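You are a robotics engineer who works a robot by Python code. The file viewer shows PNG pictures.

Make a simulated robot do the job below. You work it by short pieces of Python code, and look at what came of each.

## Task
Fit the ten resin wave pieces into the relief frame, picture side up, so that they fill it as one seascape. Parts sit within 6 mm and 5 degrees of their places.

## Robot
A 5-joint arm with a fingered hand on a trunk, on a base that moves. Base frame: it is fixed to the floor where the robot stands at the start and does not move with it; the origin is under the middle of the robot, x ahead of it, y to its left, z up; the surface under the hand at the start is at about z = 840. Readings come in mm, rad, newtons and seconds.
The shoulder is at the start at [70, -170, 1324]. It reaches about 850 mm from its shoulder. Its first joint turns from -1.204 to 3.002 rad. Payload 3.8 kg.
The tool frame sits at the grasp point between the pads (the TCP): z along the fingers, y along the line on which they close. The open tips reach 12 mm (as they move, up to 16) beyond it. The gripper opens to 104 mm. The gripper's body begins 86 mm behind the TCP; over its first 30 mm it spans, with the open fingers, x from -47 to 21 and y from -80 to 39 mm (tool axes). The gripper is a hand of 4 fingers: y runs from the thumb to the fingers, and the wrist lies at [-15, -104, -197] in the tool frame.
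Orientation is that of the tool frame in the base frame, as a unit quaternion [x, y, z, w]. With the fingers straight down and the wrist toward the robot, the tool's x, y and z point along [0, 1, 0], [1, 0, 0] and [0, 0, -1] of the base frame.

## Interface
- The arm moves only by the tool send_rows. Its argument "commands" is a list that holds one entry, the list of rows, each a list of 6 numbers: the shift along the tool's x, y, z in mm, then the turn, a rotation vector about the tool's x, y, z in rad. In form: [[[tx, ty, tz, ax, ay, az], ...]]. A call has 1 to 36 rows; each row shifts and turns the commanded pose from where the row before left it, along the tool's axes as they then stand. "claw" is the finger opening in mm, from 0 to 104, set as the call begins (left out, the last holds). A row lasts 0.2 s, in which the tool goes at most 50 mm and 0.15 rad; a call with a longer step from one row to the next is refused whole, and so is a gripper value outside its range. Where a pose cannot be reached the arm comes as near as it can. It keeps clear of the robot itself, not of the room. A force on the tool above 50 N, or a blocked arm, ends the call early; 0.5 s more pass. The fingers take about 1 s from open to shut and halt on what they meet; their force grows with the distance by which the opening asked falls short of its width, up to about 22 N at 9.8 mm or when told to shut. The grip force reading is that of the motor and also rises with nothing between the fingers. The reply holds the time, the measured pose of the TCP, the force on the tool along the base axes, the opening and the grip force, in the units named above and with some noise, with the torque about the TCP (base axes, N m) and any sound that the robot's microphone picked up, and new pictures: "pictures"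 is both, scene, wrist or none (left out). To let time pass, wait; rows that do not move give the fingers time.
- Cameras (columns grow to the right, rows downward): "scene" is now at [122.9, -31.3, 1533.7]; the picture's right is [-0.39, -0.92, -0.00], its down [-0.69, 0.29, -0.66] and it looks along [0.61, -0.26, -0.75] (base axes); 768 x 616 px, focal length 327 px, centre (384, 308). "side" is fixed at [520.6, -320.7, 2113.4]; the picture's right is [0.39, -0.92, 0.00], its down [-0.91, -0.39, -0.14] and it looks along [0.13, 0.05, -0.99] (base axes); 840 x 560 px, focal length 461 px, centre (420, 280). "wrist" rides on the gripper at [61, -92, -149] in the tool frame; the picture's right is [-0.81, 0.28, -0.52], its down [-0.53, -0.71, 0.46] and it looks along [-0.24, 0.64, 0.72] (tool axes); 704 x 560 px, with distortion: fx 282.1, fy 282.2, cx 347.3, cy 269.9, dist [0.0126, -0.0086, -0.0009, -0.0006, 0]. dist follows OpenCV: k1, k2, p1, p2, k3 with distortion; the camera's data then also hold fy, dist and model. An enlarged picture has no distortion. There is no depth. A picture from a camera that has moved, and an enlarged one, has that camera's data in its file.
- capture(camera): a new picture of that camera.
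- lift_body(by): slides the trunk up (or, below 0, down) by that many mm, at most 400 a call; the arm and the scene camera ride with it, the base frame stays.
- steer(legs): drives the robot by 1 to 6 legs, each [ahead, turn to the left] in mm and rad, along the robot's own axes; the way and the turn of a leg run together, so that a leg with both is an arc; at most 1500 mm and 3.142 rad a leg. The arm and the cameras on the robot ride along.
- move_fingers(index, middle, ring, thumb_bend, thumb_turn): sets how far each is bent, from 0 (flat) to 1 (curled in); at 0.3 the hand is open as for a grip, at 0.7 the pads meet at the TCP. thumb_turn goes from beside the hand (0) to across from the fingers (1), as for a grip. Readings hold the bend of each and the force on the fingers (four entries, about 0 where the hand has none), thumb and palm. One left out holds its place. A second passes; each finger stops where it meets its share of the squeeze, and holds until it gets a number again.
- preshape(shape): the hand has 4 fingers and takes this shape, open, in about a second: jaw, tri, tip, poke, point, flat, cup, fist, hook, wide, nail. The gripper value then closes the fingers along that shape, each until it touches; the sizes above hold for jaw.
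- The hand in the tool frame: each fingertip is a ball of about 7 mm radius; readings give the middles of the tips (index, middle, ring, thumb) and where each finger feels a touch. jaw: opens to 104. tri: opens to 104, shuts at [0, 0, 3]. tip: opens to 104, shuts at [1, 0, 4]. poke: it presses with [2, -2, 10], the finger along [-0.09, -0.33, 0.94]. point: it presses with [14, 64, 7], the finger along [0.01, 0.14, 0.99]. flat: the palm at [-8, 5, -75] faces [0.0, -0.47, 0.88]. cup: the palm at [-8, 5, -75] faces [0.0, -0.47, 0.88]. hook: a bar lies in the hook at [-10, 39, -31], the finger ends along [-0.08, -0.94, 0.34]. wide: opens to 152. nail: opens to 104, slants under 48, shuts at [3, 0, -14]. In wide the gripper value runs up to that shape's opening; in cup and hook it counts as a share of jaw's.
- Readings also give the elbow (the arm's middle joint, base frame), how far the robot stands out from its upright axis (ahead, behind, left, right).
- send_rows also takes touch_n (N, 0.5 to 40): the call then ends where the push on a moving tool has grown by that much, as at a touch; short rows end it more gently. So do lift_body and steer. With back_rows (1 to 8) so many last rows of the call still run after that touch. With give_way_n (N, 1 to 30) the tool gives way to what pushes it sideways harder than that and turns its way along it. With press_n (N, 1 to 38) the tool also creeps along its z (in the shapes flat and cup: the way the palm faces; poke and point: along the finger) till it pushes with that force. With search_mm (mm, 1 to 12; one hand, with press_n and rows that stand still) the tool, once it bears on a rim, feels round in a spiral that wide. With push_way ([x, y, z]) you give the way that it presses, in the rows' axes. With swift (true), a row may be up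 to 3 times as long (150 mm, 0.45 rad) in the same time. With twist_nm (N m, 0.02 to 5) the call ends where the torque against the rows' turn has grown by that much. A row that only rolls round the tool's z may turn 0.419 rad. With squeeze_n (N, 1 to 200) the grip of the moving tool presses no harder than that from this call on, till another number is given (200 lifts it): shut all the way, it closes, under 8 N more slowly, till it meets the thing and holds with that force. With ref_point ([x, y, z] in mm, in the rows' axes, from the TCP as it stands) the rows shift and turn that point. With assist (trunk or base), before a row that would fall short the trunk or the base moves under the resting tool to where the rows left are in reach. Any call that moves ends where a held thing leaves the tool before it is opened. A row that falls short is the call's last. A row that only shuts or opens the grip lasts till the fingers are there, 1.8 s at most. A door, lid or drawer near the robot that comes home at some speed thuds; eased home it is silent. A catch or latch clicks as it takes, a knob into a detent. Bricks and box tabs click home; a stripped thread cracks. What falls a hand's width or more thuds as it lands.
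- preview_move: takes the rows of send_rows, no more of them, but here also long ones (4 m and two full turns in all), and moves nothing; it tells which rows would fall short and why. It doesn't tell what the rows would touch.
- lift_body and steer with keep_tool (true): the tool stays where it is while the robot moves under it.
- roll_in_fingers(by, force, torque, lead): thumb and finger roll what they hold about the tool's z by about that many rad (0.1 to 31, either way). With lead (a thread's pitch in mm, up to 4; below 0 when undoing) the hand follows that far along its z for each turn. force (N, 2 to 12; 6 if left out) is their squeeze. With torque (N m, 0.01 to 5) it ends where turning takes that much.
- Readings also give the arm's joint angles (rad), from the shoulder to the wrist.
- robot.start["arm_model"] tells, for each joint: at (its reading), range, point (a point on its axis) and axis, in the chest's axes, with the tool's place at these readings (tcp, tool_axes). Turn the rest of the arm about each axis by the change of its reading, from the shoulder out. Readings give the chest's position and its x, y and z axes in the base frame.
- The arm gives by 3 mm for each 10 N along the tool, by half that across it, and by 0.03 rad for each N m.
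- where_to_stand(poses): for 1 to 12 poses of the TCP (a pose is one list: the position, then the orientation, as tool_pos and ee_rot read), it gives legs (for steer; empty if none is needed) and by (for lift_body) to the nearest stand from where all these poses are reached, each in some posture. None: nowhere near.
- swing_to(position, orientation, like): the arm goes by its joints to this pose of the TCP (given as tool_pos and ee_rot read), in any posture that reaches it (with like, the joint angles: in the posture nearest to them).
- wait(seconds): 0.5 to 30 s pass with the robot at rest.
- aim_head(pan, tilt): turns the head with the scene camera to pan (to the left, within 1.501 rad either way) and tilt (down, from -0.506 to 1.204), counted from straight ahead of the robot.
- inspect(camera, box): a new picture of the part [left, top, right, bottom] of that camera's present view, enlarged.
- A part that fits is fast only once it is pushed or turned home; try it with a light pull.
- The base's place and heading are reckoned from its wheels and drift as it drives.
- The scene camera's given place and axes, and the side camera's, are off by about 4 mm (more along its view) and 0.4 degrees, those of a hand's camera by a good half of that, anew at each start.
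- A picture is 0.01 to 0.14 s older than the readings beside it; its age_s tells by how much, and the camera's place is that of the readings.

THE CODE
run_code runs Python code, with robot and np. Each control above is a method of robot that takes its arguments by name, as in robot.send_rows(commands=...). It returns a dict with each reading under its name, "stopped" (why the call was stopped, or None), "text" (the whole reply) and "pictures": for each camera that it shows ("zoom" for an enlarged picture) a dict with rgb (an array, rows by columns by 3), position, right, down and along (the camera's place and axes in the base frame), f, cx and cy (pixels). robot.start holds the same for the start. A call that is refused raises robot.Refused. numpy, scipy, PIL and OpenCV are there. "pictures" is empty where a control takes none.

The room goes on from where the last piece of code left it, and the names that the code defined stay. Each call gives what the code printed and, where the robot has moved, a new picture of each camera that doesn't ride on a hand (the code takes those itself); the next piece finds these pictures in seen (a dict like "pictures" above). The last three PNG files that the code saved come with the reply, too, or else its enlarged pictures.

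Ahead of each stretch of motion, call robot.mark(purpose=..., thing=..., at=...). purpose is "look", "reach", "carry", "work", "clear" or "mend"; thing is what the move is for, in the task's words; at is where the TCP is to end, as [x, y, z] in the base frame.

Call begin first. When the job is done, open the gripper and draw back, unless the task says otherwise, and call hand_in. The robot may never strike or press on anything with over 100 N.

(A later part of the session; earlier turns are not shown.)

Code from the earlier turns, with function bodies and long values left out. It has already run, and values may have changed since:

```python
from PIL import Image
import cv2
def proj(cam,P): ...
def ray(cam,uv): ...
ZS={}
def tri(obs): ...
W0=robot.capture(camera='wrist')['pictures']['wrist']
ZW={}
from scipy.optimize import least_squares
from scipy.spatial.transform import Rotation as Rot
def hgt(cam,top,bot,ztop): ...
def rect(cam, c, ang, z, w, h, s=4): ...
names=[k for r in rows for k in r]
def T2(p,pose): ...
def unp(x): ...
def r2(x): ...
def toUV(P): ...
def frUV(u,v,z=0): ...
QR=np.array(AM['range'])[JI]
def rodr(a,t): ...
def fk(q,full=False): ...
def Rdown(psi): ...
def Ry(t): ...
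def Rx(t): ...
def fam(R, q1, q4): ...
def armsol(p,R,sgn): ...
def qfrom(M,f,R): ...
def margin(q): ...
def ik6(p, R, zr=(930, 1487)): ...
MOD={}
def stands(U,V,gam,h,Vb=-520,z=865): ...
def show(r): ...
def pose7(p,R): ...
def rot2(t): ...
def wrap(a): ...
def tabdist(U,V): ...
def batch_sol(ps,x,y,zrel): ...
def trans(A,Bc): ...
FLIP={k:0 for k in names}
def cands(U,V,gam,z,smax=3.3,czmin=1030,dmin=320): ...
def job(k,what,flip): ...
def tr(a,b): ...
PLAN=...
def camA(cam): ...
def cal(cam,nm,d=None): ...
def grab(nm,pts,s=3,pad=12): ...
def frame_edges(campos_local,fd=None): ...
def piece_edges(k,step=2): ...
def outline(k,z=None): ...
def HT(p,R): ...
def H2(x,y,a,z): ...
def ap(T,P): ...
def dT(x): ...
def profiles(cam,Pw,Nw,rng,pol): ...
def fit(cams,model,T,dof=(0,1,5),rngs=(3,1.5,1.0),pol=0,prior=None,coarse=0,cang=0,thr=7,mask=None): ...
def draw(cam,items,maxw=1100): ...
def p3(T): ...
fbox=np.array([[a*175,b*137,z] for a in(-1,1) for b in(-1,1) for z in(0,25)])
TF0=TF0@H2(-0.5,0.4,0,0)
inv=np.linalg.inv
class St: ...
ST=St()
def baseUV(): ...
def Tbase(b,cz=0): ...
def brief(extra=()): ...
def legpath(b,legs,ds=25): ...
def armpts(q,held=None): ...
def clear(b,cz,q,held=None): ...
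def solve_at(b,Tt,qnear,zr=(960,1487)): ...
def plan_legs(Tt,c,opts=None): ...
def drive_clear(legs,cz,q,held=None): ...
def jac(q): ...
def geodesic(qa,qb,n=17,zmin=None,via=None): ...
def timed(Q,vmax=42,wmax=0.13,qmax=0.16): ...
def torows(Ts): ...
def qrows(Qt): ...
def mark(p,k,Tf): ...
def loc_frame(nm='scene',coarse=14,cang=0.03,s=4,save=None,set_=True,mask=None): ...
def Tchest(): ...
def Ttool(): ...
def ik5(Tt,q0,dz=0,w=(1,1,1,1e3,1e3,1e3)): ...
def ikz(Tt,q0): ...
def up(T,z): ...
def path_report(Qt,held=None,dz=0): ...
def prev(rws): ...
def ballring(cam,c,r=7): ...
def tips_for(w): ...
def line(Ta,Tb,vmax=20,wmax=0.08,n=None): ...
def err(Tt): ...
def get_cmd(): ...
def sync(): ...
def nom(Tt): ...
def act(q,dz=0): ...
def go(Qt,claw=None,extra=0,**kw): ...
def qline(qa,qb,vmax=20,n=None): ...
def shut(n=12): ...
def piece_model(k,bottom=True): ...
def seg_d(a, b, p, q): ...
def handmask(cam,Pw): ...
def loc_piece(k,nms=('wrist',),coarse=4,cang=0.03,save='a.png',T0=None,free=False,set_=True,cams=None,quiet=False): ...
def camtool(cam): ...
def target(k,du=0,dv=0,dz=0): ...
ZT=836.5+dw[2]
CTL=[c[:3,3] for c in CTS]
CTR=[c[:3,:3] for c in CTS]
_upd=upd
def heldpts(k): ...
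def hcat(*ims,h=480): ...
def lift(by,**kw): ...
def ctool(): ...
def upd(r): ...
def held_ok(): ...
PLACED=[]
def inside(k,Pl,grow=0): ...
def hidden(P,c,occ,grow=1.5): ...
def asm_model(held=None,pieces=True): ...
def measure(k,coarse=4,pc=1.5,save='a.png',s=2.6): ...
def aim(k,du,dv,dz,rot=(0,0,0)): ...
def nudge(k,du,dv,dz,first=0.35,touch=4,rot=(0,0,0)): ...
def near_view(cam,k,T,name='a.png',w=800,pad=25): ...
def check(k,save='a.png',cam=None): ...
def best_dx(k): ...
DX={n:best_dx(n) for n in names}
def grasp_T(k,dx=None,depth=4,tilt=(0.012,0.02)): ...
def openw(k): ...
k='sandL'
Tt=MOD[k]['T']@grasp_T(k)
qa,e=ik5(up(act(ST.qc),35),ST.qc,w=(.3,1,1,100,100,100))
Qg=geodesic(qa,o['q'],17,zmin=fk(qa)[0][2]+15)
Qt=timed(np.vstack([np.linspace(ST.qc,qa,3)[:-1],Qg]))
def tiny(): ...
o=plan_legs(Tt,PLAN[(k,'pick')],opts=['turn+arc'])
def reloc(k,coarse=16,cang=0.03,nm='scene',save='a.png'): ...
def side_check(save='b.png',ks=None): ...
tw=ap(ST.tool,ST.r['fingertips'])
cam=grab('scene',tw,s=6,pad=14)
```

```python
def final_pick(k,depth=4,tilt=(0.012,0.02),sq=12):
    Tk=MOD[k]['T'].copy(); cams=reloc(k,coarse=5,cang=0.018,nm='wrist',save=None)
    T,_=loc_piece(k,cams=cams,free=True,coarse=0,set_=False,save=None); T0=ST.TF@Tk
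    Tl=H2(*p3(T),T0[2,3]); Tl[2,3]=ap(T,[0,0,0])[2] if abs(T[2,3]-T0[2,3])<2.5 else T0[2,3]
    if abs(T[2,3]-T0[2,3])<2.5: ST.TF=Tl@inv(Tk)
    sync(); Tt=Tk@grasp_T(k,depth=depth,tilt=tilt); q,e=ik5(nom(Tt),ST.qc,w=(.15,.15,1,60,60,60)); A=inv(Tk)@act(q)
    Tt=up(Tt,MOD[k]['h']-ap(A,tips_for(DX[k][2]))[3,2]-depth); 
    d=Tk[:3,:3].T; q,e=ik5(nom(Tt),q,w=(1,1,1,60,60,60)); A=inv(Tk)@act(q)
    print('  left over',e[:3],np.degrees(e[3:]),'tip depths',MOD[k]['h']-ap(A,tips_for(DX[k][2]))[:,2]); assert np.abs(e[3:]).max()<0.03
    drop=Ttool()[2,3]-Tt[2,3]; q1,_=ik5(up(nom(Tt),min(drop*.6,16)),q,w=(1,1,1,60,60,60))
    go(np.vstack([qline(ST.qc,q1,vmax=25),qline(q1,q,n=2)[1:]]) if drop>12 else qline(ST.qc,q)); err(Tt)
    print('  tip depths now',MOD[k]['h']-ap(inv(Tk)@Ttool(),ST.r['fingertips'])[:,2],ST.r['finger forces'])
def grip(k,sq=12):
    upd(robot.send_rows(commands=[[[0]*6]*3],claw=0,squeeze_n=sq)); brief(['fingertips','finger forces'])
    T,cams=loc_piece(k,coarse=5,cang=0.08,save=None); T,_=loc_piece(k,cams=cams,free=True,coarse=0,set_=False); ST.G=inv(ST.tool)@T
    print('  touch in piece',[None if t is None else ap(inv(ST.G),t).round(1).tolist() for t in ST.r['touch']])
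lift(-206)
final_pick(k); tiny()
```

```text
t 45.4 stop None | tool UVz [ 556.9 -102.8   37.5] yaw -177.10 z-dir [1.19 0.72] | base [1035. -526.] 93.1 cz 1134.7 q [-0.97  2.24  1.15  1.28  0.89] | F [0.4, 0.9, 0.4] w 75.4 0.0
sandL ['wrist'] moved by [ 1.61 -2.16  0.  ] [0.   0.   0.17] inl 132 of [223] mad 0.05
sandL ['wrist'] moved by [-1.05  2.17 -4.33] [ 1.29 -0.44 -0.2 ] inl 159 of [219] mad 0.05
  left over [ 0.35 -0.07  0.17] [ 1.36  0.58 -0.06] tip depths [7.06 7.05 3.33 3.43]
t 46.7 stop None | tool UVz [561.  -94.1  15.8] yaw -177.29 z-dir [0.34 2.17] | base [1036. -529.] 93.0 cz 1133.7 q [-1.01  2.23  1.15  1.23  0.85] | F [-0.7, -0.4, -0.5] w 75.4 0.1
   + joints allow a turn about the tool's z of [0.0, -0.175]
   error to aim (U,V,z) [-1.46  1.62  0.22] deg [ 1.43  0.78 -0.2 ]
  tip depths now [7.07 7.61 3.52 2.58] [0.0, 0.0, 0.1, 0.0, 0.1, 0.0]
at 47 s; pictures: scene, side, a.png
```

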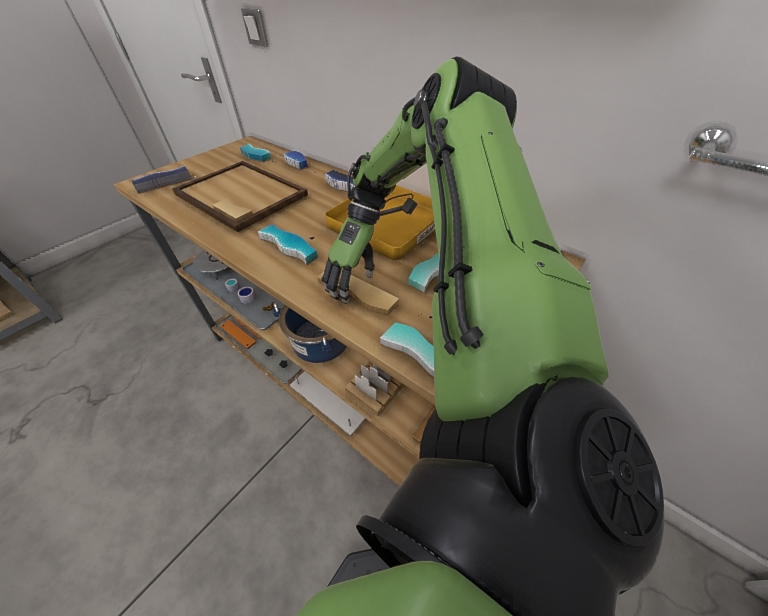

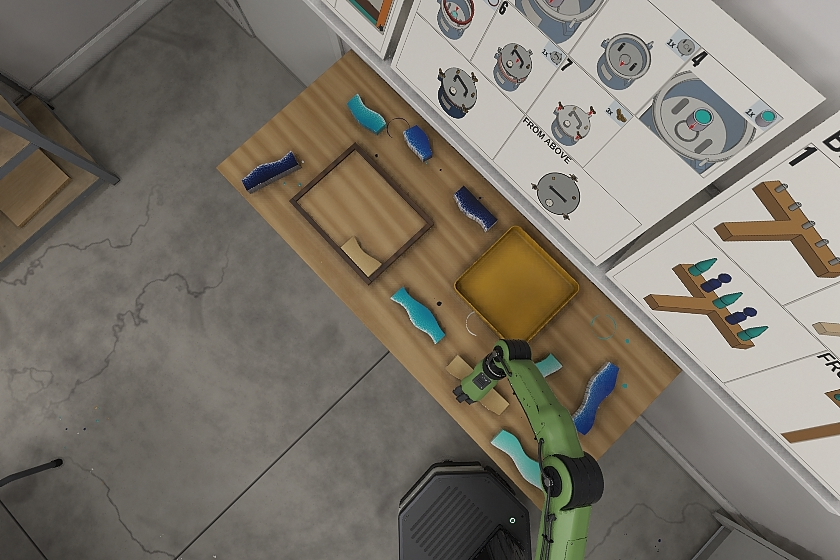

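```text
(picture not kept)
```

```python
def loc_z(k,T0,zs=(-4.5,-3,-1.5,0,1.5,3),cams=None,save='a.png',coarse=4,cang=0.018):
    cams=cams or [grab('wrist',ap(T0,np.vstack([outline(k),outline(k,0)])),s=3,pad=25)]; out=[]
    for z in zs:
        T,inf=fit(cams,piece_model(k),T0@H2(0,0,0,z),coarse=coarse,cang=cang,rngs=(1.0,),mask=handmask)
        T,inf=fit(cams,piece_model(k),T,dof=(0,1,2,5),rngs=(1.0,0.7),mask=handmask)
        T,inf=fit(cams,piece_edges(k),T,dof=(0,1,2,5),rngs=(0.7,0.6),mask=handmask)
        c,P,uv,n,sc,_=inf['obs'][0]; r=((proj(c,ap(T,P))-uv)*n).sum(1)/sc; out.append((np.exp(-.5*(r/.2)**2).sum(),T))
    out.sort(key=lambda t:-t[0]); print('  ',k,[(round(s),(inv(T0)@T)[:3,3].round(1).tolist()) for s,T in out[:4]],inf['of']); T=out[0][1]
    if save: Image.fromarray(draw(cams[0],[(ap(T,piece_model(k)(ap(inv(T),cams[0]['position']))[0][::2]),(255,0,0))],800)).save(save)
    return T,cams
T,cams=loc_z(k,ST.TF@MOD[k]['T'])
```

```text
sandL [(155, [0.8, -0.1, -0.6]), (133, [0.4, 0.8, -2.5]), (133, [0.4, 0.8, -2.5]), (133, [0.4, 0.8, -2.5])] [205]
at 47 s; pictures: a.png
```

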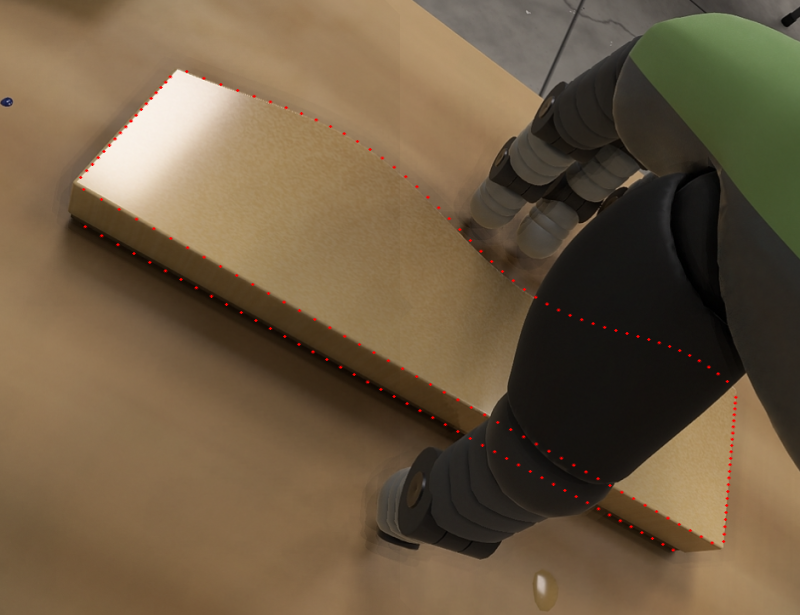

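```python
Tk=MOD[k]['T']; ST.TF=H2(*p3(T),T[2,3])@inv(Tk); sync()
def pick_q(k,depth,tilt,dxs):
    Tk=MOD[k]['T']; best=None
    for dx in dxs:
        Tt=Tk@grasp_T(k,dx=dx,depth=depth,tilt=tilt); q,e=ik5(nom(Tt),ST.qc,w=(1,1,1,60,60,60))
        tw_=tips_for(DX[k][2]); Tt=up(Tt,MOD[k]['h']-ap(inv(Tk)@act(q),tw_)[3,2]-depth); q,e=ik5(nom(Tt),q,w=(1,1,1,60,60,60))
        c=(np.linalg.norm(e[3:])/0.012)**2+((dx-DX[k][1])/7)**2
        if best is None or c<best[0]: best=(c,dx,q,e,MOD[k]['h']-ap(inv(Tk)@act(q),tw_)[:,2])
    print('  dx',best[1],'left over deg',np.degrees(best[3][3:]),'tip depths',best[4]); return best[2]
q=pick_q(k,4,(0.012,0.02),range(-8,14,2))
go(qline(ST.qc,q,vmax=8)); print('  tip depths now',MOD[k]['h']-ap(inv(Tk)@Ttool(),ST.r['fingertips'])[:,2],ST.r['finger forces'])
grip(k)
```

```text
dx -2 left over deg [ 0.35  0.15 -0.02] tip depths [6.6  6.7  3.08 3.99]
t 47.4 stop None | tool UVz [568.3 -96.5  16.5] yaw -176.87 z-dir [1.26 1.06] | base [1037. -529.] 93.0 cz 1133.7 q [-1.01  2.22  1.15  1.25  0.84] | F [0.1, -0.1, -0.4] w 75.4 0.1
   + joints allow a turn about the tool's z of [0.0, -0.175]
  tip depths now [5.47 6.25 2.43 2.85] [0.0, 0.1, 0.0, 0.0, 0.0, 0.1]
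t 50.3 stop None | tool UVz [568.5 -96.7  16.7] yaw -176.86 z-dir [1.32 1.02] | base [1037. -529.] 93.0 cz 1133.7 q [-1.01  2.22  1.15  1.25  0.84] | F [0.6, 0.1, 0.2] w 32.1 11.4
    fingertips [[6.0, 22.9, 4.1], [-11.3, 19.2, 4.1], [-27.8, 18.6, 0.0], [-0.1, -29.1, 2.9]]
    finger forces [7.1, 2.2, 1.4, 0.0, 11.2, 0.0]
   + mean force [0.05, -0.02, 0.07]
   + touch [[7.1, 17.5, 4.4], [-11.4, 14.6, 4.0], [-29.2, 13.9, 0.5], [-0.5, -25.4, 2.9]]
   + joints allow a turn about the tool's z of [0.0, -0.349]
sandL ['wrist'] moved by [-0.71 -2.21  0.  ] [ 0.    0.   -0.66] inl 142 of [212] mad 0.03
sandL ['wrist'] moved by [-0.07 -0.13 -0.19] [-0.44 -0.87 -0.42] inl 195 of [213] mad 0.04
  touch in piece [[-9.7, 18.6, 12.6], [8.9, 16.1, 12.3], [26.8, 15.8, 15.1], [-1.0, -24.1, 14.2]]
at 50 s; pictures: scene, side, a.png
```

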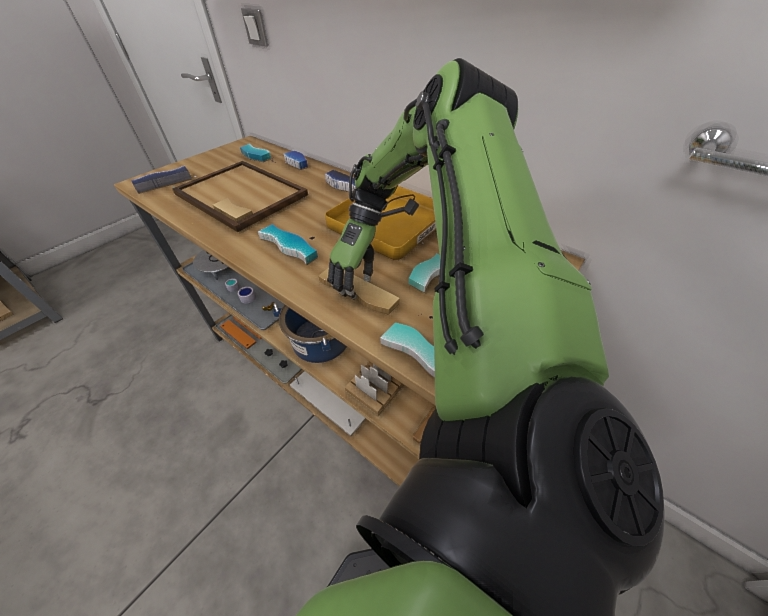

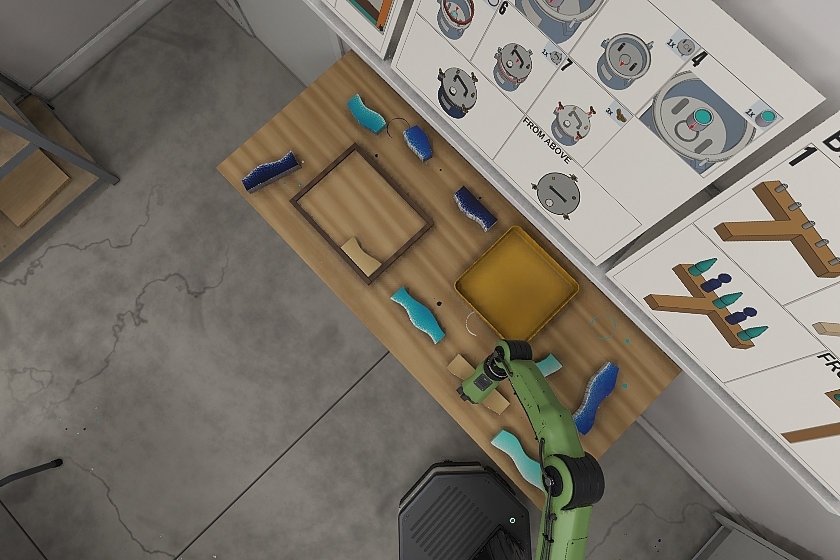

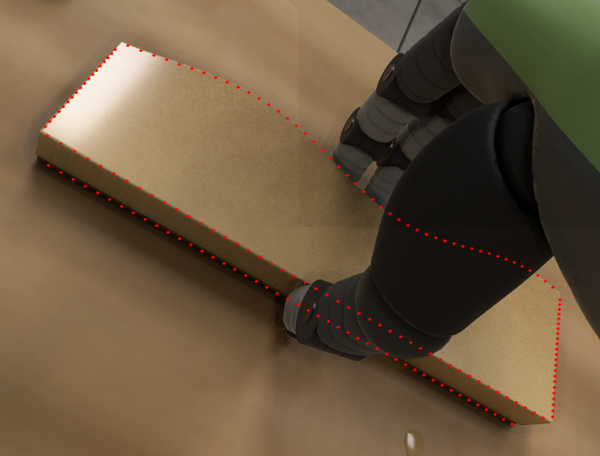

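```python
def geodesic(qa,qb,n=17,zmin=None,C=None,vmin=None,vmax_=None):
    Q=np.linspace(qa,qb,n); (pa,Ra),(pb,Rb)=fk(qa),fk(qb); zt=np.linspace(Ra[2],Rb[2],n); zmin=min(pa[2],pb[2]) if zmin is None else zmin
    def rs(x):
        Qn=np.vstack([qa,x.reshape(-1,5),qb]); F=[fk(q) for q in Qn]; P=np.array([f[0] for f in F]); ex=[]
        if vmin is not None: ex=np.clip(vmin-ap(C,P)[1:-1,1],0,None)/25
        return np.r_[np.diff(Qn,axis=0).ravel(),np.diff(P,axis=0).ravel()/150,np.diff(Qn,2,axis=0).ravel()*1.5,np.concatenate([(f[1][2]-z)[:2]*4 for f,z in zip(F,zt)]),np.clip(zmin-P[:,2],0,None)/20,np.clip(0.14-np.minimum(Qn-QR[:,0],QR[:,1]-Qn),0,None)[1:-1].ravel()*3,ex]
    return np.vstack([qa,least_squares(rs,Q[1:-1].ravel(),max_nfev=40).x.reshape(-1,5),qb])
def ease_up(k,h=7):
    sync(); q,e=ik5(up(act(ST.qc),h),ST.qc,w=(.3,.3,1,300,300,300)); go(qline(ST.qc,q,n=2)); print('  ',ST.r['finger forces'])
    T,_=loc_piece(k,T0=ST.tool@ST.G,free=True,coarse=1.2,cang=0.012,set_=False); d=inv(ST.tool@ST.G)@T; ST.G=inv(ST.tool)@T
    return held_ok() and Rot.from_matrix(d[:3,:3]).magnitude()<0.05
Tp=target(k,dz=5)@inv(ST.G); c=PLAN[(k,'place')].copy(); o=plan_legs(Tp,c,opts=['arc','turn+arc'])
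C=Tbase(o['b'],o['cz']+37); Qg=geodesic(ST.q,o['q'],C=C,vmin=-150,zmin=fk(o['q'])[0][2]); Qt=timed(Qg); print(len(Qt)); 
for q in Qt[::3]: print((C@HT(*fk(q)))[:3,3].round(),q,clear(o['b'],o['cz']+37,q,heldpts(k)).round(),round(np.degrees(np.arccos(-fk(q)[1][2,2]))))
print(drive_clear(o['legs'],o['cz']+37,ST.q,heldpts(k)))
mark('carry',k,Tp); print(ease_up(k))
```

```text
arc cost 3.9 [[513.5, 0.1974]] [ 530. -606.] 104.3 cz 1363 [ 0.46  0.72  0.76 -1.23  1.48] dmin 337
turn+arc cost 5.5 [[0.0, -0.0588], [504.2, 0.2784]] [ 538. -595.] 105.6 cz 1363 [ 0.47  0.72  0.75 -1.24  1.49] dmin 332
32
[ -12. -276.  283.] [-1.01  2.22  1.15  1.25  0.84] [456. 264. 213. 403.] 2
[  -9. -212.  265.] [-1.02  2.08  1.05  1.2   0.93] [388. 243. 145. 403.] 2
[  14. -144.  233.] [-1.    1.88  1.    1.08  1.09] [321. 212.  78. 403.] 2
[  27. -136.  187.] [-0.96  1.74  1.13  0.78  1.31] [321. 169. 115. 403.] 2
[  41. -140.  135.] [-0.94  1.62  1.32  0.37  1.51] [354. 117. 145. 403.] 2
[  68. -148.   95.] [-0.94  1.49  1.51 -0.05  1.69] [386.  77. 145. 403.] 2
[  88. -151.   73.] [-0.85  1.3   1.66 -0.47  1.77] [386.  53. 145. 403.] 4
[  72. -151.   72.] [-0.6   1.05  1.71 -0.87  1.73] [396.  50. 171. 403.] 9
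[  33. -151.   71.] [-0.24  0.84  1.59 -1.23  1.65] [397.  48. 224. 403.] 10
[ -22. -149.   73.] [ 0.18  0.7   1.24 -1.44  1.59] [404.  55. 282. 403.] 3
[-56. -97.  73.] [ 0.44  0.71  0.81 -1.26  1.5 ] [354.  56. 230. 403.] 2
[272. 264.  29. 337.]
t 51.2 stop None | tool UVz [564.9 -95.2  24.8] yaw -176.78 z-dir [1.26 1.04] | base [1037. -529.] 93.0 cz 1133.7 q [-1.    2.23  1.14  1.27  0.85] | F [-0.5, -0.1, -2.2] w 32.6 12.4
   + touch [[6.8, 18.0, 4.2], [-11.3, 13.5, 3.7], [-29.1, 14.4, 0.1], [-0.2, -25.4, 2.8]]
   + joints allow a turn about the tool's z of [0.0, 0.0]
   [7.6, 2.4, 1.9, 0.1, 12.1, 0.0]
sandL ['wrist'] moved by [ 0.1   0.1  -0.18] [-0.37 -0.59  0.4 ] inl 199 of [211] mad 0.05
True
at 51 s; pictures: scene, side, a.png
```

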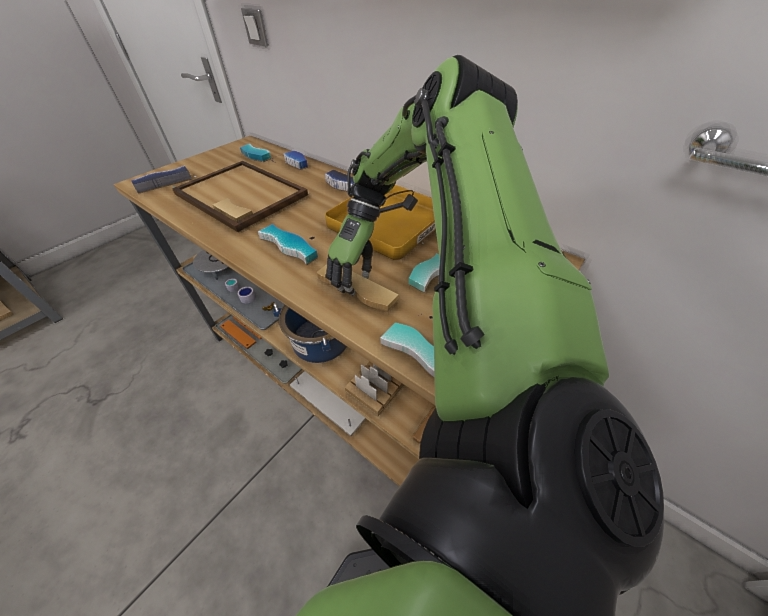

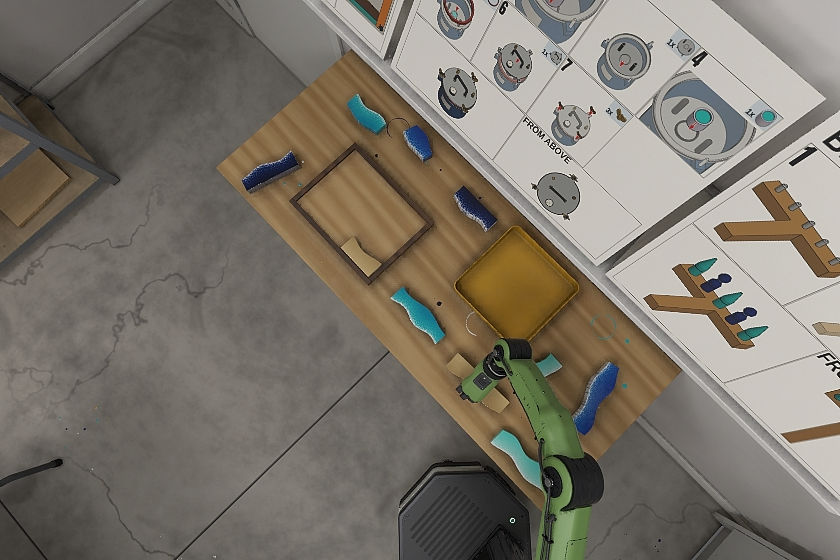

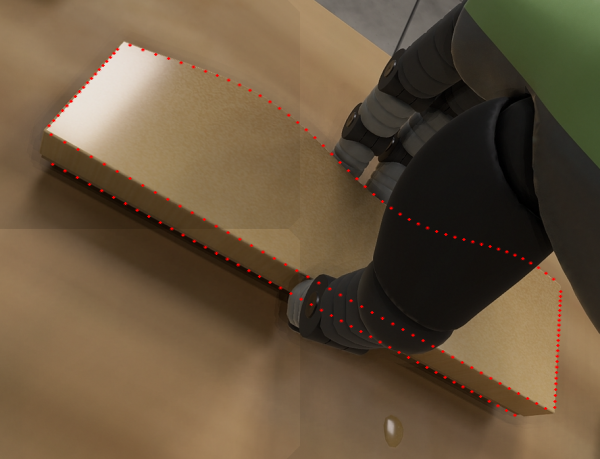

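```python
cam=ZW['d']; cw=cal(cam,'wrist'); cs_=cal(ZS['aquaS'],'side')
print('tray rim',tri([(cw,(1218-704,765-563)),(cs_,(697%560+140,697%560))])[0]-[0,0,ZT])
Tp=target(k,dz=5)@inv(ST.G); c[3]=1345; o=plan_legs(Tp,c,opts=['arc'])
czh=o['cz']+52; b=baseUV()
C=Tbase(b,czh); Qg=geodesic(ST.q,o['q'],C=C,vmin=-135,zmin=fk(o['q'])[0][2]); Qt=timed(Qg); print(len(Qt))
for q in Qt[::4]: print((C@HT(*fk(q)))[:3,3].round(),clear(b,czh,q,heldpts(k)).round(),round(np.degrees(np.arccos(-fk(q)[1][2,2]))))
print(drive_clear(o['legs'],czh,o['q'],heldpts(k))); tiny()
```

```text
tray rim [ 603.94 -559.32   36.68]
arc cost 3.8 [[501.1, 0.209]] [ 543. -607.] 105.0 cz 1346 [ 0.49  0.74  0.76 -1.25  1.47] dmin 337
33
[ 566. -100.  289.] [273. 269.  30. 350.] 2
[591. -94. 229.] [264. 209.  66. 350.] 2
[620. -95. 161.] [282. 142.  55. 350.] 2
[ 654. -101.  113.] [284.  94.  41. 350.] 2
[ 682. -105.   90.] [291.  70.  48. 350.] 3
[673. -96.  87.] [334.  68.  97. 350.] 7
[620. -70.  87.] [318.  67. 181. 350.] 5
[558.  15.  88.] [242.  70. 175. 350.] 2
[557. 103.  88.] [153.  71. 158. 350.] 3
[153.  71. 158. 337.]
at 51 s; pictures: a.png
```

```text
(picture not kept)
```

```python
lift(czh-ST.chest[2,3]); assert held_ok()
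sync(); Qg[0]=ST.qc; go(timed(Qg)); print(ST.r['finger forces']); assert held_ok()
o=plan_legs(Tp,c,opts=['arc'])
upd(robot.steer(legs=o['legs'])); brief(); assert held_ok()
T_,cam=loc_frame(coarse=16,cang=0.03)
measure(k,pc=2.5)
```

```text
t 54.6 stop None | tool UVz [564.  -95.4 286.6] yaw -176.97 z-dir [1.32 0.92] | base [1037. -529.] 93.0 cz 1393.4 q [-1.    2.23  1.13  1.28  0.85] | F [0.8, -0.5, -1.0] w 32.6 12.0
   + touch [[6.4, 18.0, 3.9], [-10.7, 14.2, 3.8], [-29.0, 13.1, 0.6], [-0.2, -24.4, 2.5]]
Traceback (most recent call last):
  File "code57", line 3, in <module>
    sync(); Qg[0]=ST.qc; go(timed(Qg)); print(ST.r['finger forces']); assert held_ok()
                         ~~^^^^^^^^^^^
  File "code31", line 16, in go
    if not p.startswith('every row'): raise RuntimeError(p)
                                      ^^^^^^^^^^^^^^^^^^^^^
RuntimeError: would fall short: row 3, 11, 13, 14, 15, 16, 20, 21, 22, 23, 24, 25, 26, 27, 28, 29, 30, 31, 32 (row 3: the arm can't take that pose from this posture; short by 12.0 mm and 0.07 rad; another posture of the arm reaches the last pose; with assist the robot looks for a place from which the rows are in reach)
at 55 s; pictures: scene, side
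```

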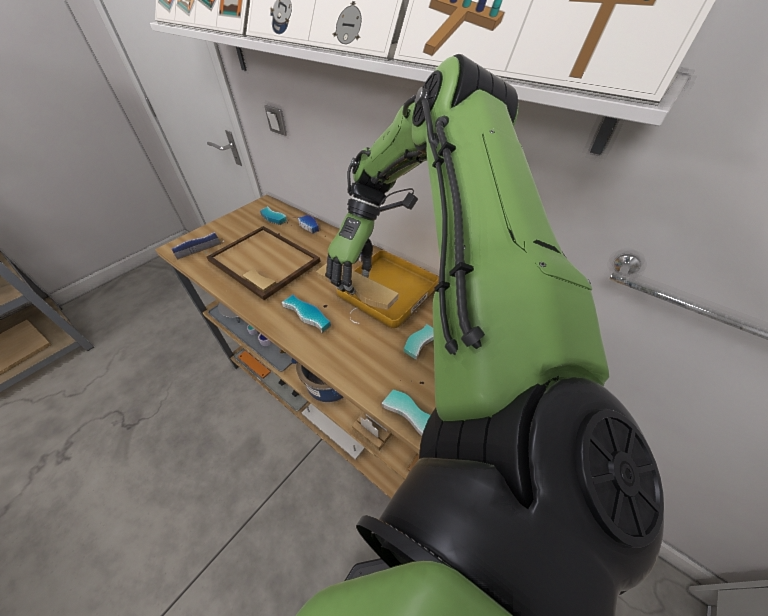

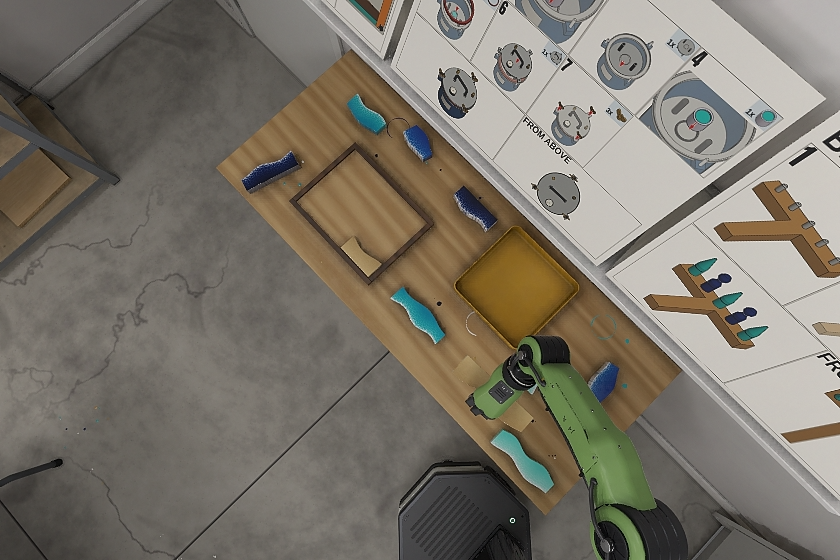

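```python
Qt=timed(Qg); print(ST.qc,ST.q); print(Qt[:8])
def pv(Qt): return prev(torows([ST.cmd]+[ST.chest@HT(*fk(q)) for q in Qt[1:]]))[:170]
for n in (2,3,4,5): print(n,pv(Qt[:n]))
print(np.array(torows([ST.cmd]+[ST.chest@HT(*fk(q)) for q in Qt[1:5]])))
for kw in (dict(wmax=.1,vmax=30),): 
    Q2=timed(Qg,**kw); print(len(Q2),pv(Q2[:36]))
Q2=timed(geodesic(ST.qc,o['q'],zmin=fk(o['q'])[0][2])); print(len(Q2),pv(Q2))
tiny()
```

```text
[-1.    2.22  1.13  1.29  0.86] [-1.    2.23  1.13  1.28  0.85]
[[-1.    2.22  1.13  1.29  0.86]
 [-0.99  2.21  1.15  1.25  0.88]
 [-0.99  2.17  1.2   1.16  0.92]
 [-0.98  2.11  1.26  1.05  0.98]
 [-0.98  2.05  1.31  0.94  1.04]
 [-0.97  1.99  1.37  0.82  1.1 ]
 [-0.97  1.94  1.42  0.71  1.16]
 [-0.96  1.88  1.48  0.59  1.22]]
2 every row is in reach
3 every row is in reach
4 would fall short: row 3 (row 3: the arm can't take that pose from this posture; short by 12.0 mm and 0.07 rad; no clear posture reaches the last pose from here; with assi
5 would fall short: row 3 (row 3: the arm can't take that pose from this posture; short by 12.0 mm and 0.07 rad; no clear posture reaches the last pose from here; with assi
[[ 2.27 -0.41  9.3  -0.01  0.    0.04]
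 [ 4.96 -1.16 16.26  0.   -0.    0.08]
 [ 7.59 -2.09 20.82 -0.    0.    0.12]
 [ 7.03 -2.47 19.24 -0.    0.    0.12]]
40 would fall short: row 3, 14, 17, 19, 24, 25, 26, 27, 28, 29, 30, 31, 32, 33, 34, 35 (row 3: the arm can't take that pose from this posture; short by 10.0 mm and 0.052 rad
32 would fall short: row 3, 11, 13, 14, 15, 16, 19, 20, 21, 22, 23, 24, 25, 26, 27, 28, 29, 30, 31 (row 3: the arm can't take that pose from this posture; short by 12.0 mm a
at 55 s; pictures: scene, side, a.png
```

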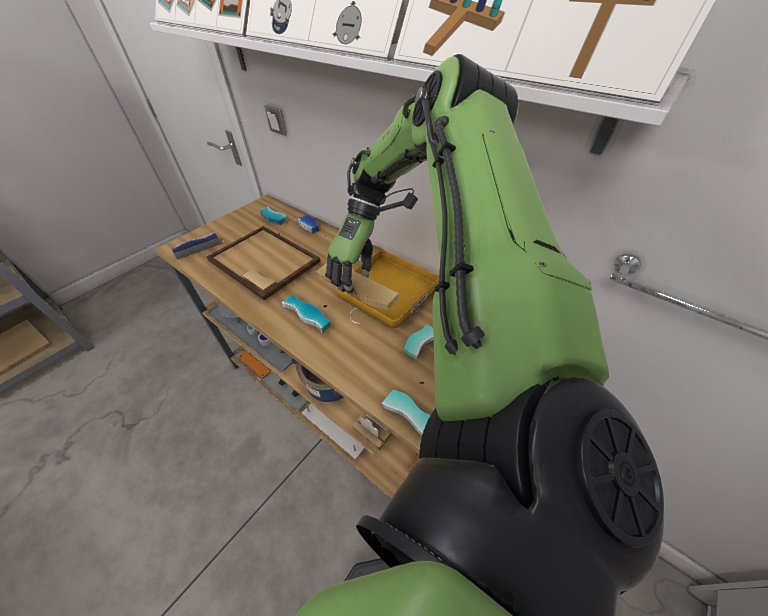

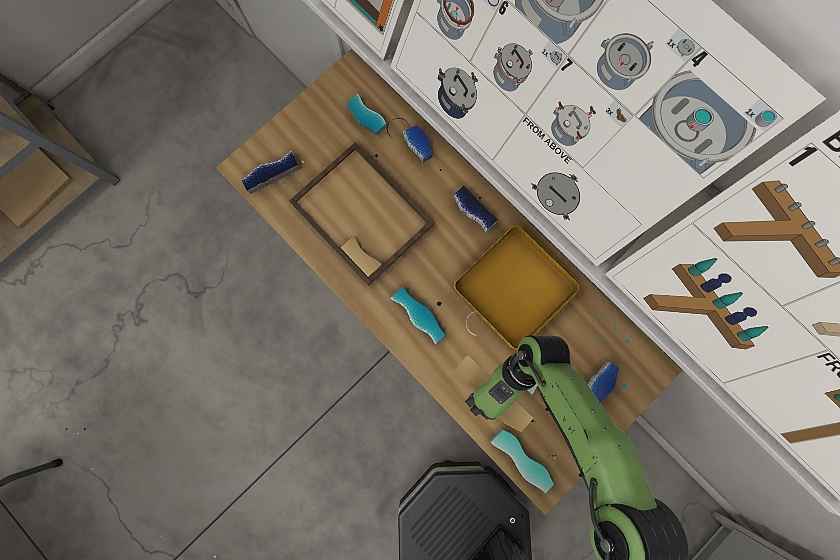

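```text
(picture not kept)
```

```python
e=sync(); print(e[:3],np.degrees(e[3:]),ST.Ep,np.degrees(Rot.from_matrix(ST.ER).as_rotvec())); print(ST.r['trunk travel left (down, up)'],ST.r['chest position'],ST.r['chest axes'],ST.r['robot x, y, heading'])
def pv(Qt,C=None): C=ST.chest if C is None else C; return prev(torows([ST.cmd]+[C@HT(*fk(q)) for q in Qt[1:]]))[:130]
for dz in (-6,-3,3,6,9): print(dz,pv(Qt,up(ST.chest,dz)))
print('nominal',pv(Qt,H2(*ST.base,1487-ST.r['trunk travel left (down, up)'][1])))
print('rel',prev(qrows(Qt))[:130]); tiny()
```

```text
[-0.04  0.01 -0.02] [-0.69 -0.31  0.03] [-1.33  0.52 -1.17] [ 0.43  0.27 -0.13]
[-849.0, 91.0] [-111.5, -765.9, 1393.4] [[0.3552, 0.9348, -0.0003], [-0.9348, 0.3552, 0.0007], [0.0008, 0.0001, 1.0]] [-115.5, -765.0, 1.206]
-6 would fall short: row 1, 9, 11, 13, 14, 15, 16, 20, 21, 22, 23, 24, 25, 26, 27, 28, 29, 30, 31, 32 (row 1: the arm can't take that
-3 would fall short: row 1 (row 1: the arm can't take that pose from this posture; short by 7.0 mm and 0.017 rad; no clear posture re
3 every row is in reach
6 every row is in reach
9 would fall short: row 10, 13, 15, 19, 20, 21, 22, 23, 24, 25, 26, 27, 28, 29, 30, 31, 32 (row 10: the arm can't take that pose fro
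nominal every row is in reach
rel would fall short: row 8, 11, 13, 14, 15, 16, 20, 21, 22, 23, 24, 25, 26, 27, 28, 29, 30, 31, 32 (row 8: the arm can't take that po
at 55 s; pictures: scene, side, a.png
```

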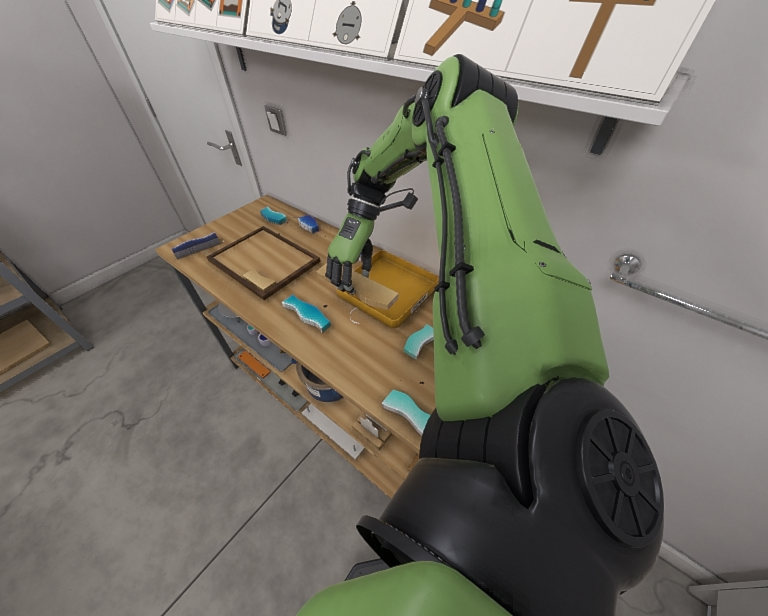

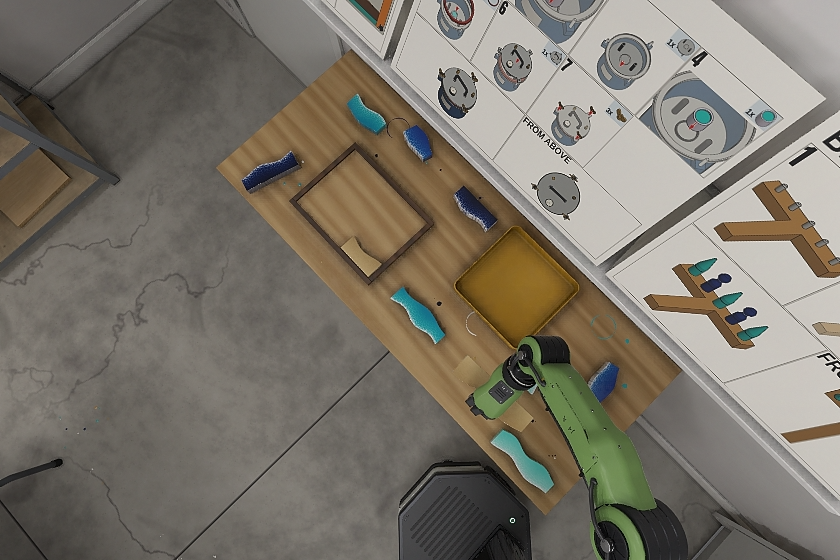

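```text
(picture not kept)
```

```python
def upd(r):
    _upd(r)
    if 'tool_pos' in r:
        ST.chest=H2(*ST.base,1487-r['trunk travel left (down, up)'][1])
        c=robot.capture(camera='wrist')['pictures']['wrist']; Tc=HT(c['position'],camA(c)); d=inv(ST.tool)@Tc; CTL.append(d[:3,3]); CTR.append(d[:3,:3]); ST.camT=Tc
        ST.tool=Tc@inv(ST.CT)
    return r
ST.chest=H2(*ST.base,1487-ST.r['trunk travel left (down, up)'][1])
e=sync(); print(np.degrees(e[3:]),ST.Ep,np.degrees(Rot.from_matrix(ST.ER).as_rotvec())); Qg[0]=ST.qc; go(timed(Qg)); print(ST.r['finger forces']); assert held_ok()
o=plan_legs(Tp,c,opts=['arc'])
upd(robot.steer(legs=o['legs'])); brief(); assert held_ok()
T_,cam=loc_frame(coarse=16,cang=0.03)
measure(k,pc=2.5)
```

```text
[ 0.01  0.   -0.  ] [-1.37  0.53 -1.19] [-0.26 -0.04 -0.1 ]
t 62.0 stop None | tool UVz [557.8 104.   86.7] yaw -10.86 z-dir [-2.69  0.67] | base [1037. -529.] 93.0 cz 1397.8 q [ 0.48  0.73  0.78 -1.26  1.48] | F [1.4, 0.5, -1.8] w 31.8 11.9
   + touch [[8.2, 17.9, 4.7], [-10.1, 15.1, 3.9], [-28.4, 14.9, 0.1], [0.0, -23.7, 3.2]]
   + joints allow a turn about the tool's z of [0.0, 0.0]
[7.9, 2.6, 1.3, 0.0, 11.9, 0.1]
arc cost 3.8 [[501.1, 0.209]] [ 543. -607.] 105.0 cz 1346 [ 0.49  0.74  0.76 -1.25  1.47] dmin 337
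t 65.4 stop None | tool UVz [-63.2 -88.2  85.9] yaw 0.68 z-dir [-2.78  0.15] | base [ 534. -610.] 104.7 cz 1398.4 q [ 0.47  0.73  0.78 -1.26  1.48] | F [-1.0, -0.6, -1.8] w 31.8 11.9
   + touch [[8.6, 18.4, 3.8], [-10.3, 14.7, 4.1], [-28.3, 15.0, 0.0], [0.1, -24.8, 2.8]]
scene frame moved by [4.27 0.09] -0.64 deg {'n': [248], 'of': [407], 'inl': 246, 'mad': 0.09}
sandL ['wrist'] moved by [-0.83 -0.45  1.02] [-0.41  1.22  1.33] inl 177 of [204] mad 0.04
frame moved by [-3.09  1.66  0.6 ] [-0.53  0.17  0.17] inl 258 of [384] 0.06
piece to its place: U -7.25 V -2.87 z 53.84 deg [0.42 1.   1.57]
at 65 s; pictures: scene, side, a.png
```

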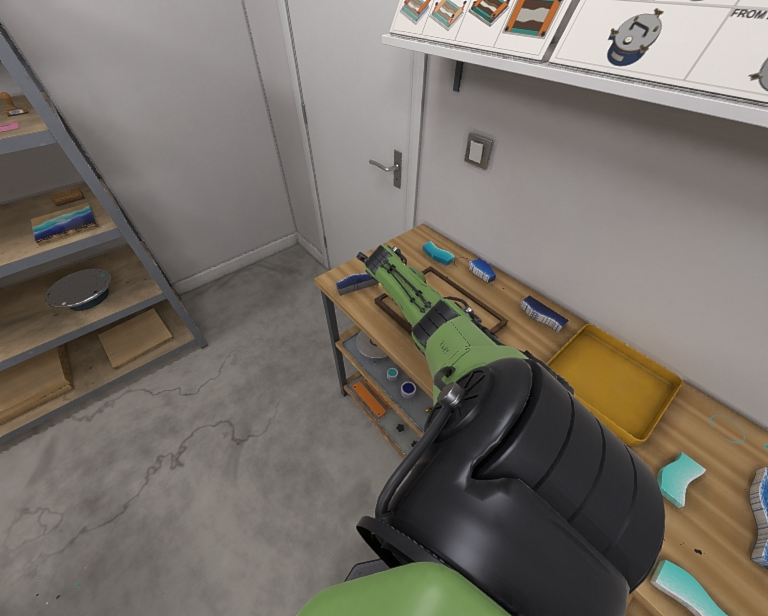

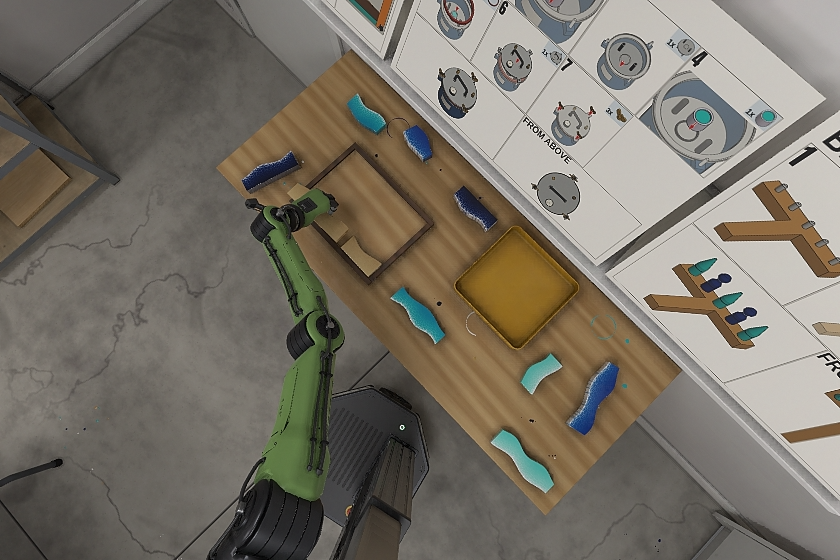

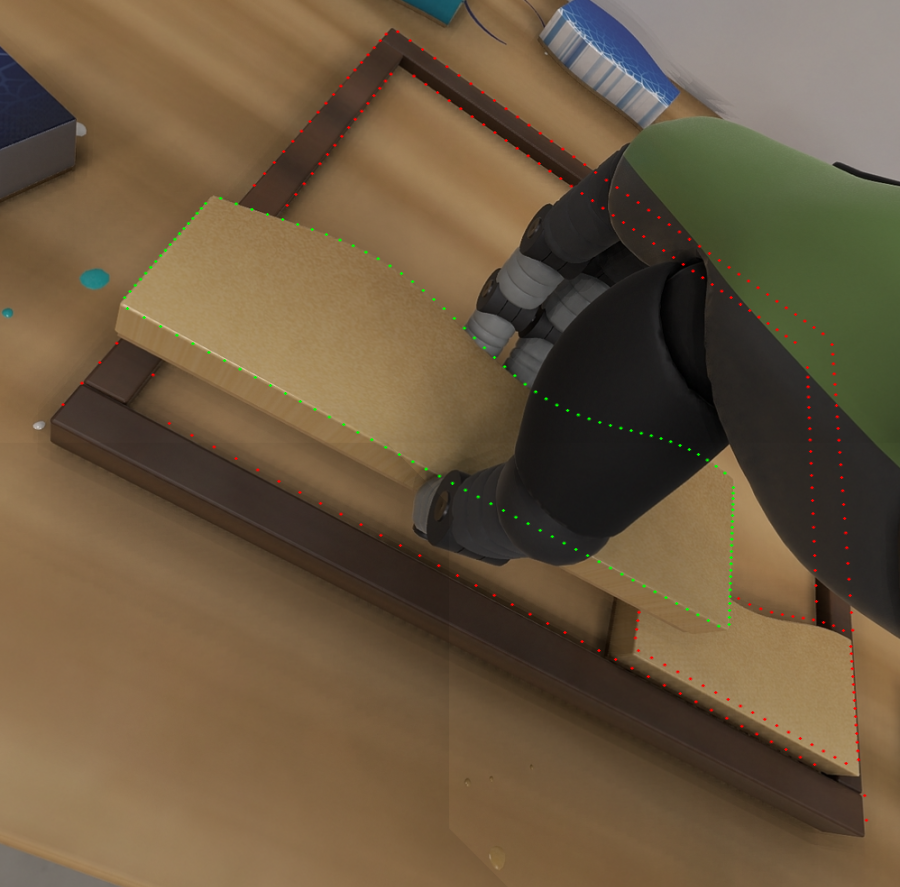

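```python
def score(T,inf,sig=0.25):
    c,P,uv,n,sc,_=inf['obs'][0]; r=((proj(c,ap(T,P))-uv)*n).sum(1)/sc; return np.exp(-.5*(r/sig)**2).sum()
def fit_asm(cam,Tf,held,coarse):
    out=[]; m0=asm_model(held,False); mod=asm_model(held); pr=(9,9,1.5,.004,.004,.1)
    for z in ((0,-2.5,2.5) if coarse else (0,)):
        T=Tf@H2(0,0,0,z)
        if coarse: T,inf=fit([cam],m0,T,pol=1,coarse=coarse,cang=0.018,rngs=(3,),mask=handmask)
        T,inf=fit([cam],m0,T,pol=1,dof=range(6),prior=pr,rngs=(3,2,1.2),mask=handmask)
        T,inf=fit([cam],mod,T,dof=range(6),prior=pr,rngs=(1.0,0.8),mask=handmask); out.append((score(T,inf),T,inf))
    out.sort(key=lambda t:-t[0]); return out[0][1],out[0][2],mod,[round(o_[0]) for o_ in out]
def fit_held(k,cam,T0,pc):
    out=[]
    for z in ((0,-1.5,1.5) if pc>1.6 else (0,)):
        T,inf=fit([cam],piece_model(k),T0@H2(0,0,0,z),coarse=pc,cang=0.012*pc,rngs=(1.0,),mask=handmask)
        T,inf=fit([cam],piece_model(k),T,dof=range(6),prior=(5,5,1,.03,.03,.1),rngs=(1.4,1.0,0.8),mask=handmask)
        T,inf=fit([cam],piece_edges(k),T,dof=range(6),prior=(5,5,.6,.02,.02,.1),rngs=(0.8,0.6),mask=handmask); out.append((score(T,inf),T,inf))
    out.sort(key=lambda t:-t[0]); s_,T,inf=out[0]; d=inv(T0)@T
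    print(k,'in hand moved by',d[:3,3],np.degrees(Rot.from_matrix(d[:3,:3]).as_rotvec()),'score',[round(o_[0]) for o_ in out],'of',inf['of']); return T
FGRID=[[u,v,20] for u in np.linspace(-170,170,9) for v in np.linspace(-132,132,7)]
def measure(k,coarse=5,pc=1.5,save='a.png',s=2.6):
    cam=grab('wrist',np.vstack([ap(ST.TF,FGRID),ap(ST.tool@ST.G,outline(k))]),s=s,pad=10)
    Tp_=fit_held(k,cam,ST.tool@ST.G,pc); ST.G=inv(ST.tool)@Tp_
    T6,inf,mod,scs=fit_asm(cam,ST.TF,(k,inv(ST.TF)@Tp_),coarse)
    d=inv(ST.TF)@T6; print('frame moved by',d[:3,3],np.degrees(Rot.from_matrix(d[:3,:3]).as_rotvec()),'score',scs,'of',inf['of'])
    ST.rel=inv(T6)@Tp_; ST.T6=T6; ST.cam=cam
    Tl=H2(*p3(T6),T6[2,3]); pt=np.r_[ST.rel[:2,3],20]; Tl[:3,3]+=ap(T6,pt)-ap(Tl,pt); ST.TF=Tl
    dd=ST.rel[:3,3]-target(k)[:3,3]; print('piece to its place: U %.2f V %.2f z %.2f'%tuple(dd),'deg',np.degrees(Rot.from_matrix(ST.rel[:3,:3]).as_rotvec()))
    if save: Image.fromarray(draw(cam,[(ap(T6,mod(ap(inv(T6),cam['position']))[0][::2]),(255,0,0)),(ap(Tp_,piece_edges(k)[0][::2]),(0,255,0))],800)).save(save)
    return cam
ST.TF=T_.copy(); cam=measure(k,pc=2.5,coarse=7)
```

```text
sandL in hand moved by [ 0.01 -0.01  0.03] [0.01 0.02 0.01] score [159, 131, 131] of [200]
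frame moved by [-3.08  1.68  0.59] [-0.53  0.17  0.18] score [218, 172, 169] of [384]
piece to its place: U -7.24 V -2.89 z 53.89 deg [0.43 1.02 1.59]
at 65 s; pictures: a.png
```

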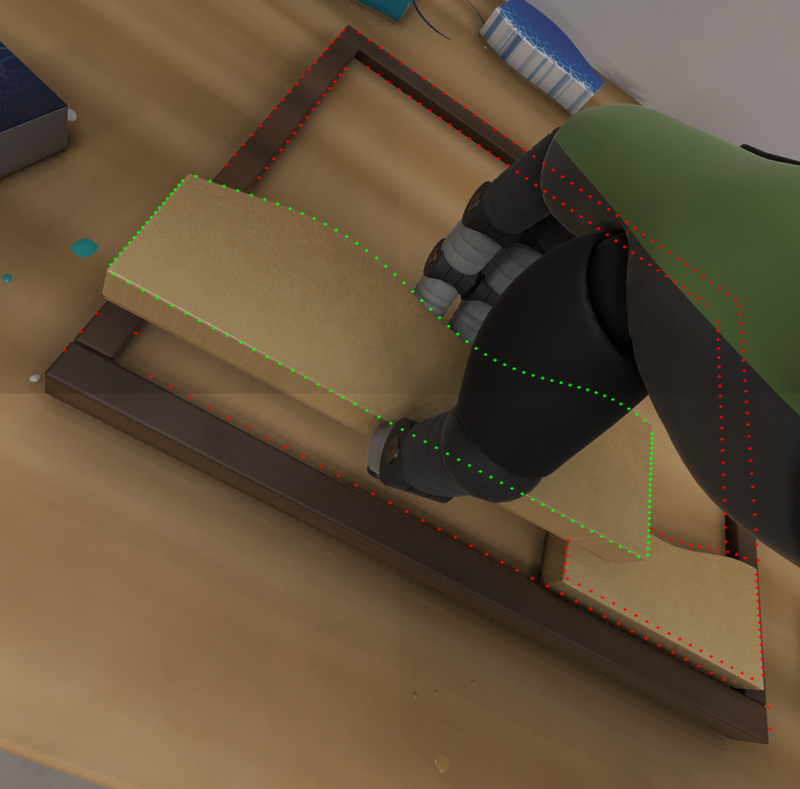

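```python
from scipy.spatial import ConvexHull
CORE=np.array([(405,212),(420,194),(445,193),(500,211),(560,236),(600,245),(650,217),(720,208),(720,580),(636,580),(595,522),(546,473),(516,403),(477,389),(445,345),(420,300),(400,250)],np.float32)
def handmask(cam,Pw):
    if cam['name']!='wrist': return np.ones(len(Pw),bool)
    h,w=cam['ok'].shape
    if 'hand' not in cam:
        mk=np.zeros((h,w),np.uint8); r_=ray(dict(W0,position=np.zeros(3),right=np.array([1.,0,0]),down=np.array([0,1.,0]),along=np.array([0,0,1.])),CORE)
        cv2.fillPoly(mk,[np.int32(r_[:,:2]*cam['f']+[cam['cx'],cam['cy']])],1)
        Tt_=HT(cam['raw']['position'],camA(cam['raw']))@inv(ST.CT); tp=np.array(ST.r['fingertips'])
        def cap(a,b,ra,rb):
            for s in np.linspace(0,1,14):
                c=ap(Tt_,np.array(a)*(1-s)+np.array(b)*s); cv2.fillConvexPoly(mk,np.int32(proj(cam,ballring(cam,c,ra+(rb-ra)*s))),1)
        for t in tp[:3]: cap(t,t+[0,14,-14],9,10); cap(t+[0,14,-14],[t[0],t[1]*.5+36,-40],10,11); cap([t[0],t[1]*.5+36,-40],[t[0],30,-85],11,12)
        t=tp[3]; cap(t,t+[0,-9,-10],10,11); cap(t+[0,-9,-10],[0,t[1]*.55-22,-45],11,14); cap([0,t[1]*.55-22,-45],[-3,-22,-85],15,19)
        cam['hand']=mk
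    uv=proj(cam,Pw).astype(int); return cam['hand'][np.clip(uv[:,1],0,h-1),np.clip(uv[:,0],0,w-1)]==0
ST.TF=T_.copy(); cam=measure(k,pc=2.5,coarse=7,save=None)
im=draw(cam,[(ap(ST.T6,asm_model((k,ST.rel))(ap(inv(ST.T6),cam['position']))[0][::2]),(255,0,0)),(ap(ST.tool@ST.G,piece_edges(k)[0][::2]),(0,255,0))],800)
mk=cv2.resize(cam['hand'],im.shape[1::-1]); im[...,2]=np.where(mk>0,np.minimum(255,im[...,2].astype(int)+70),im[...,2]); Image.fromarray(im).save('a.png')
```

```text
sandL in hand moved by [ 0.03 -0.1   0.1 ] [-0.09  0.1   0.04] score [147, 120, 120] of [178]
frame moved by [-3.08  1.67  0.59] [-0.53  0.17  0.17] score [209, 164, 164] of [318]
piece to its place: U -7.21 V -2.98 z 53.98 deg [0.33 1.12 1.63]
at 65 s; pictures: a.png
```

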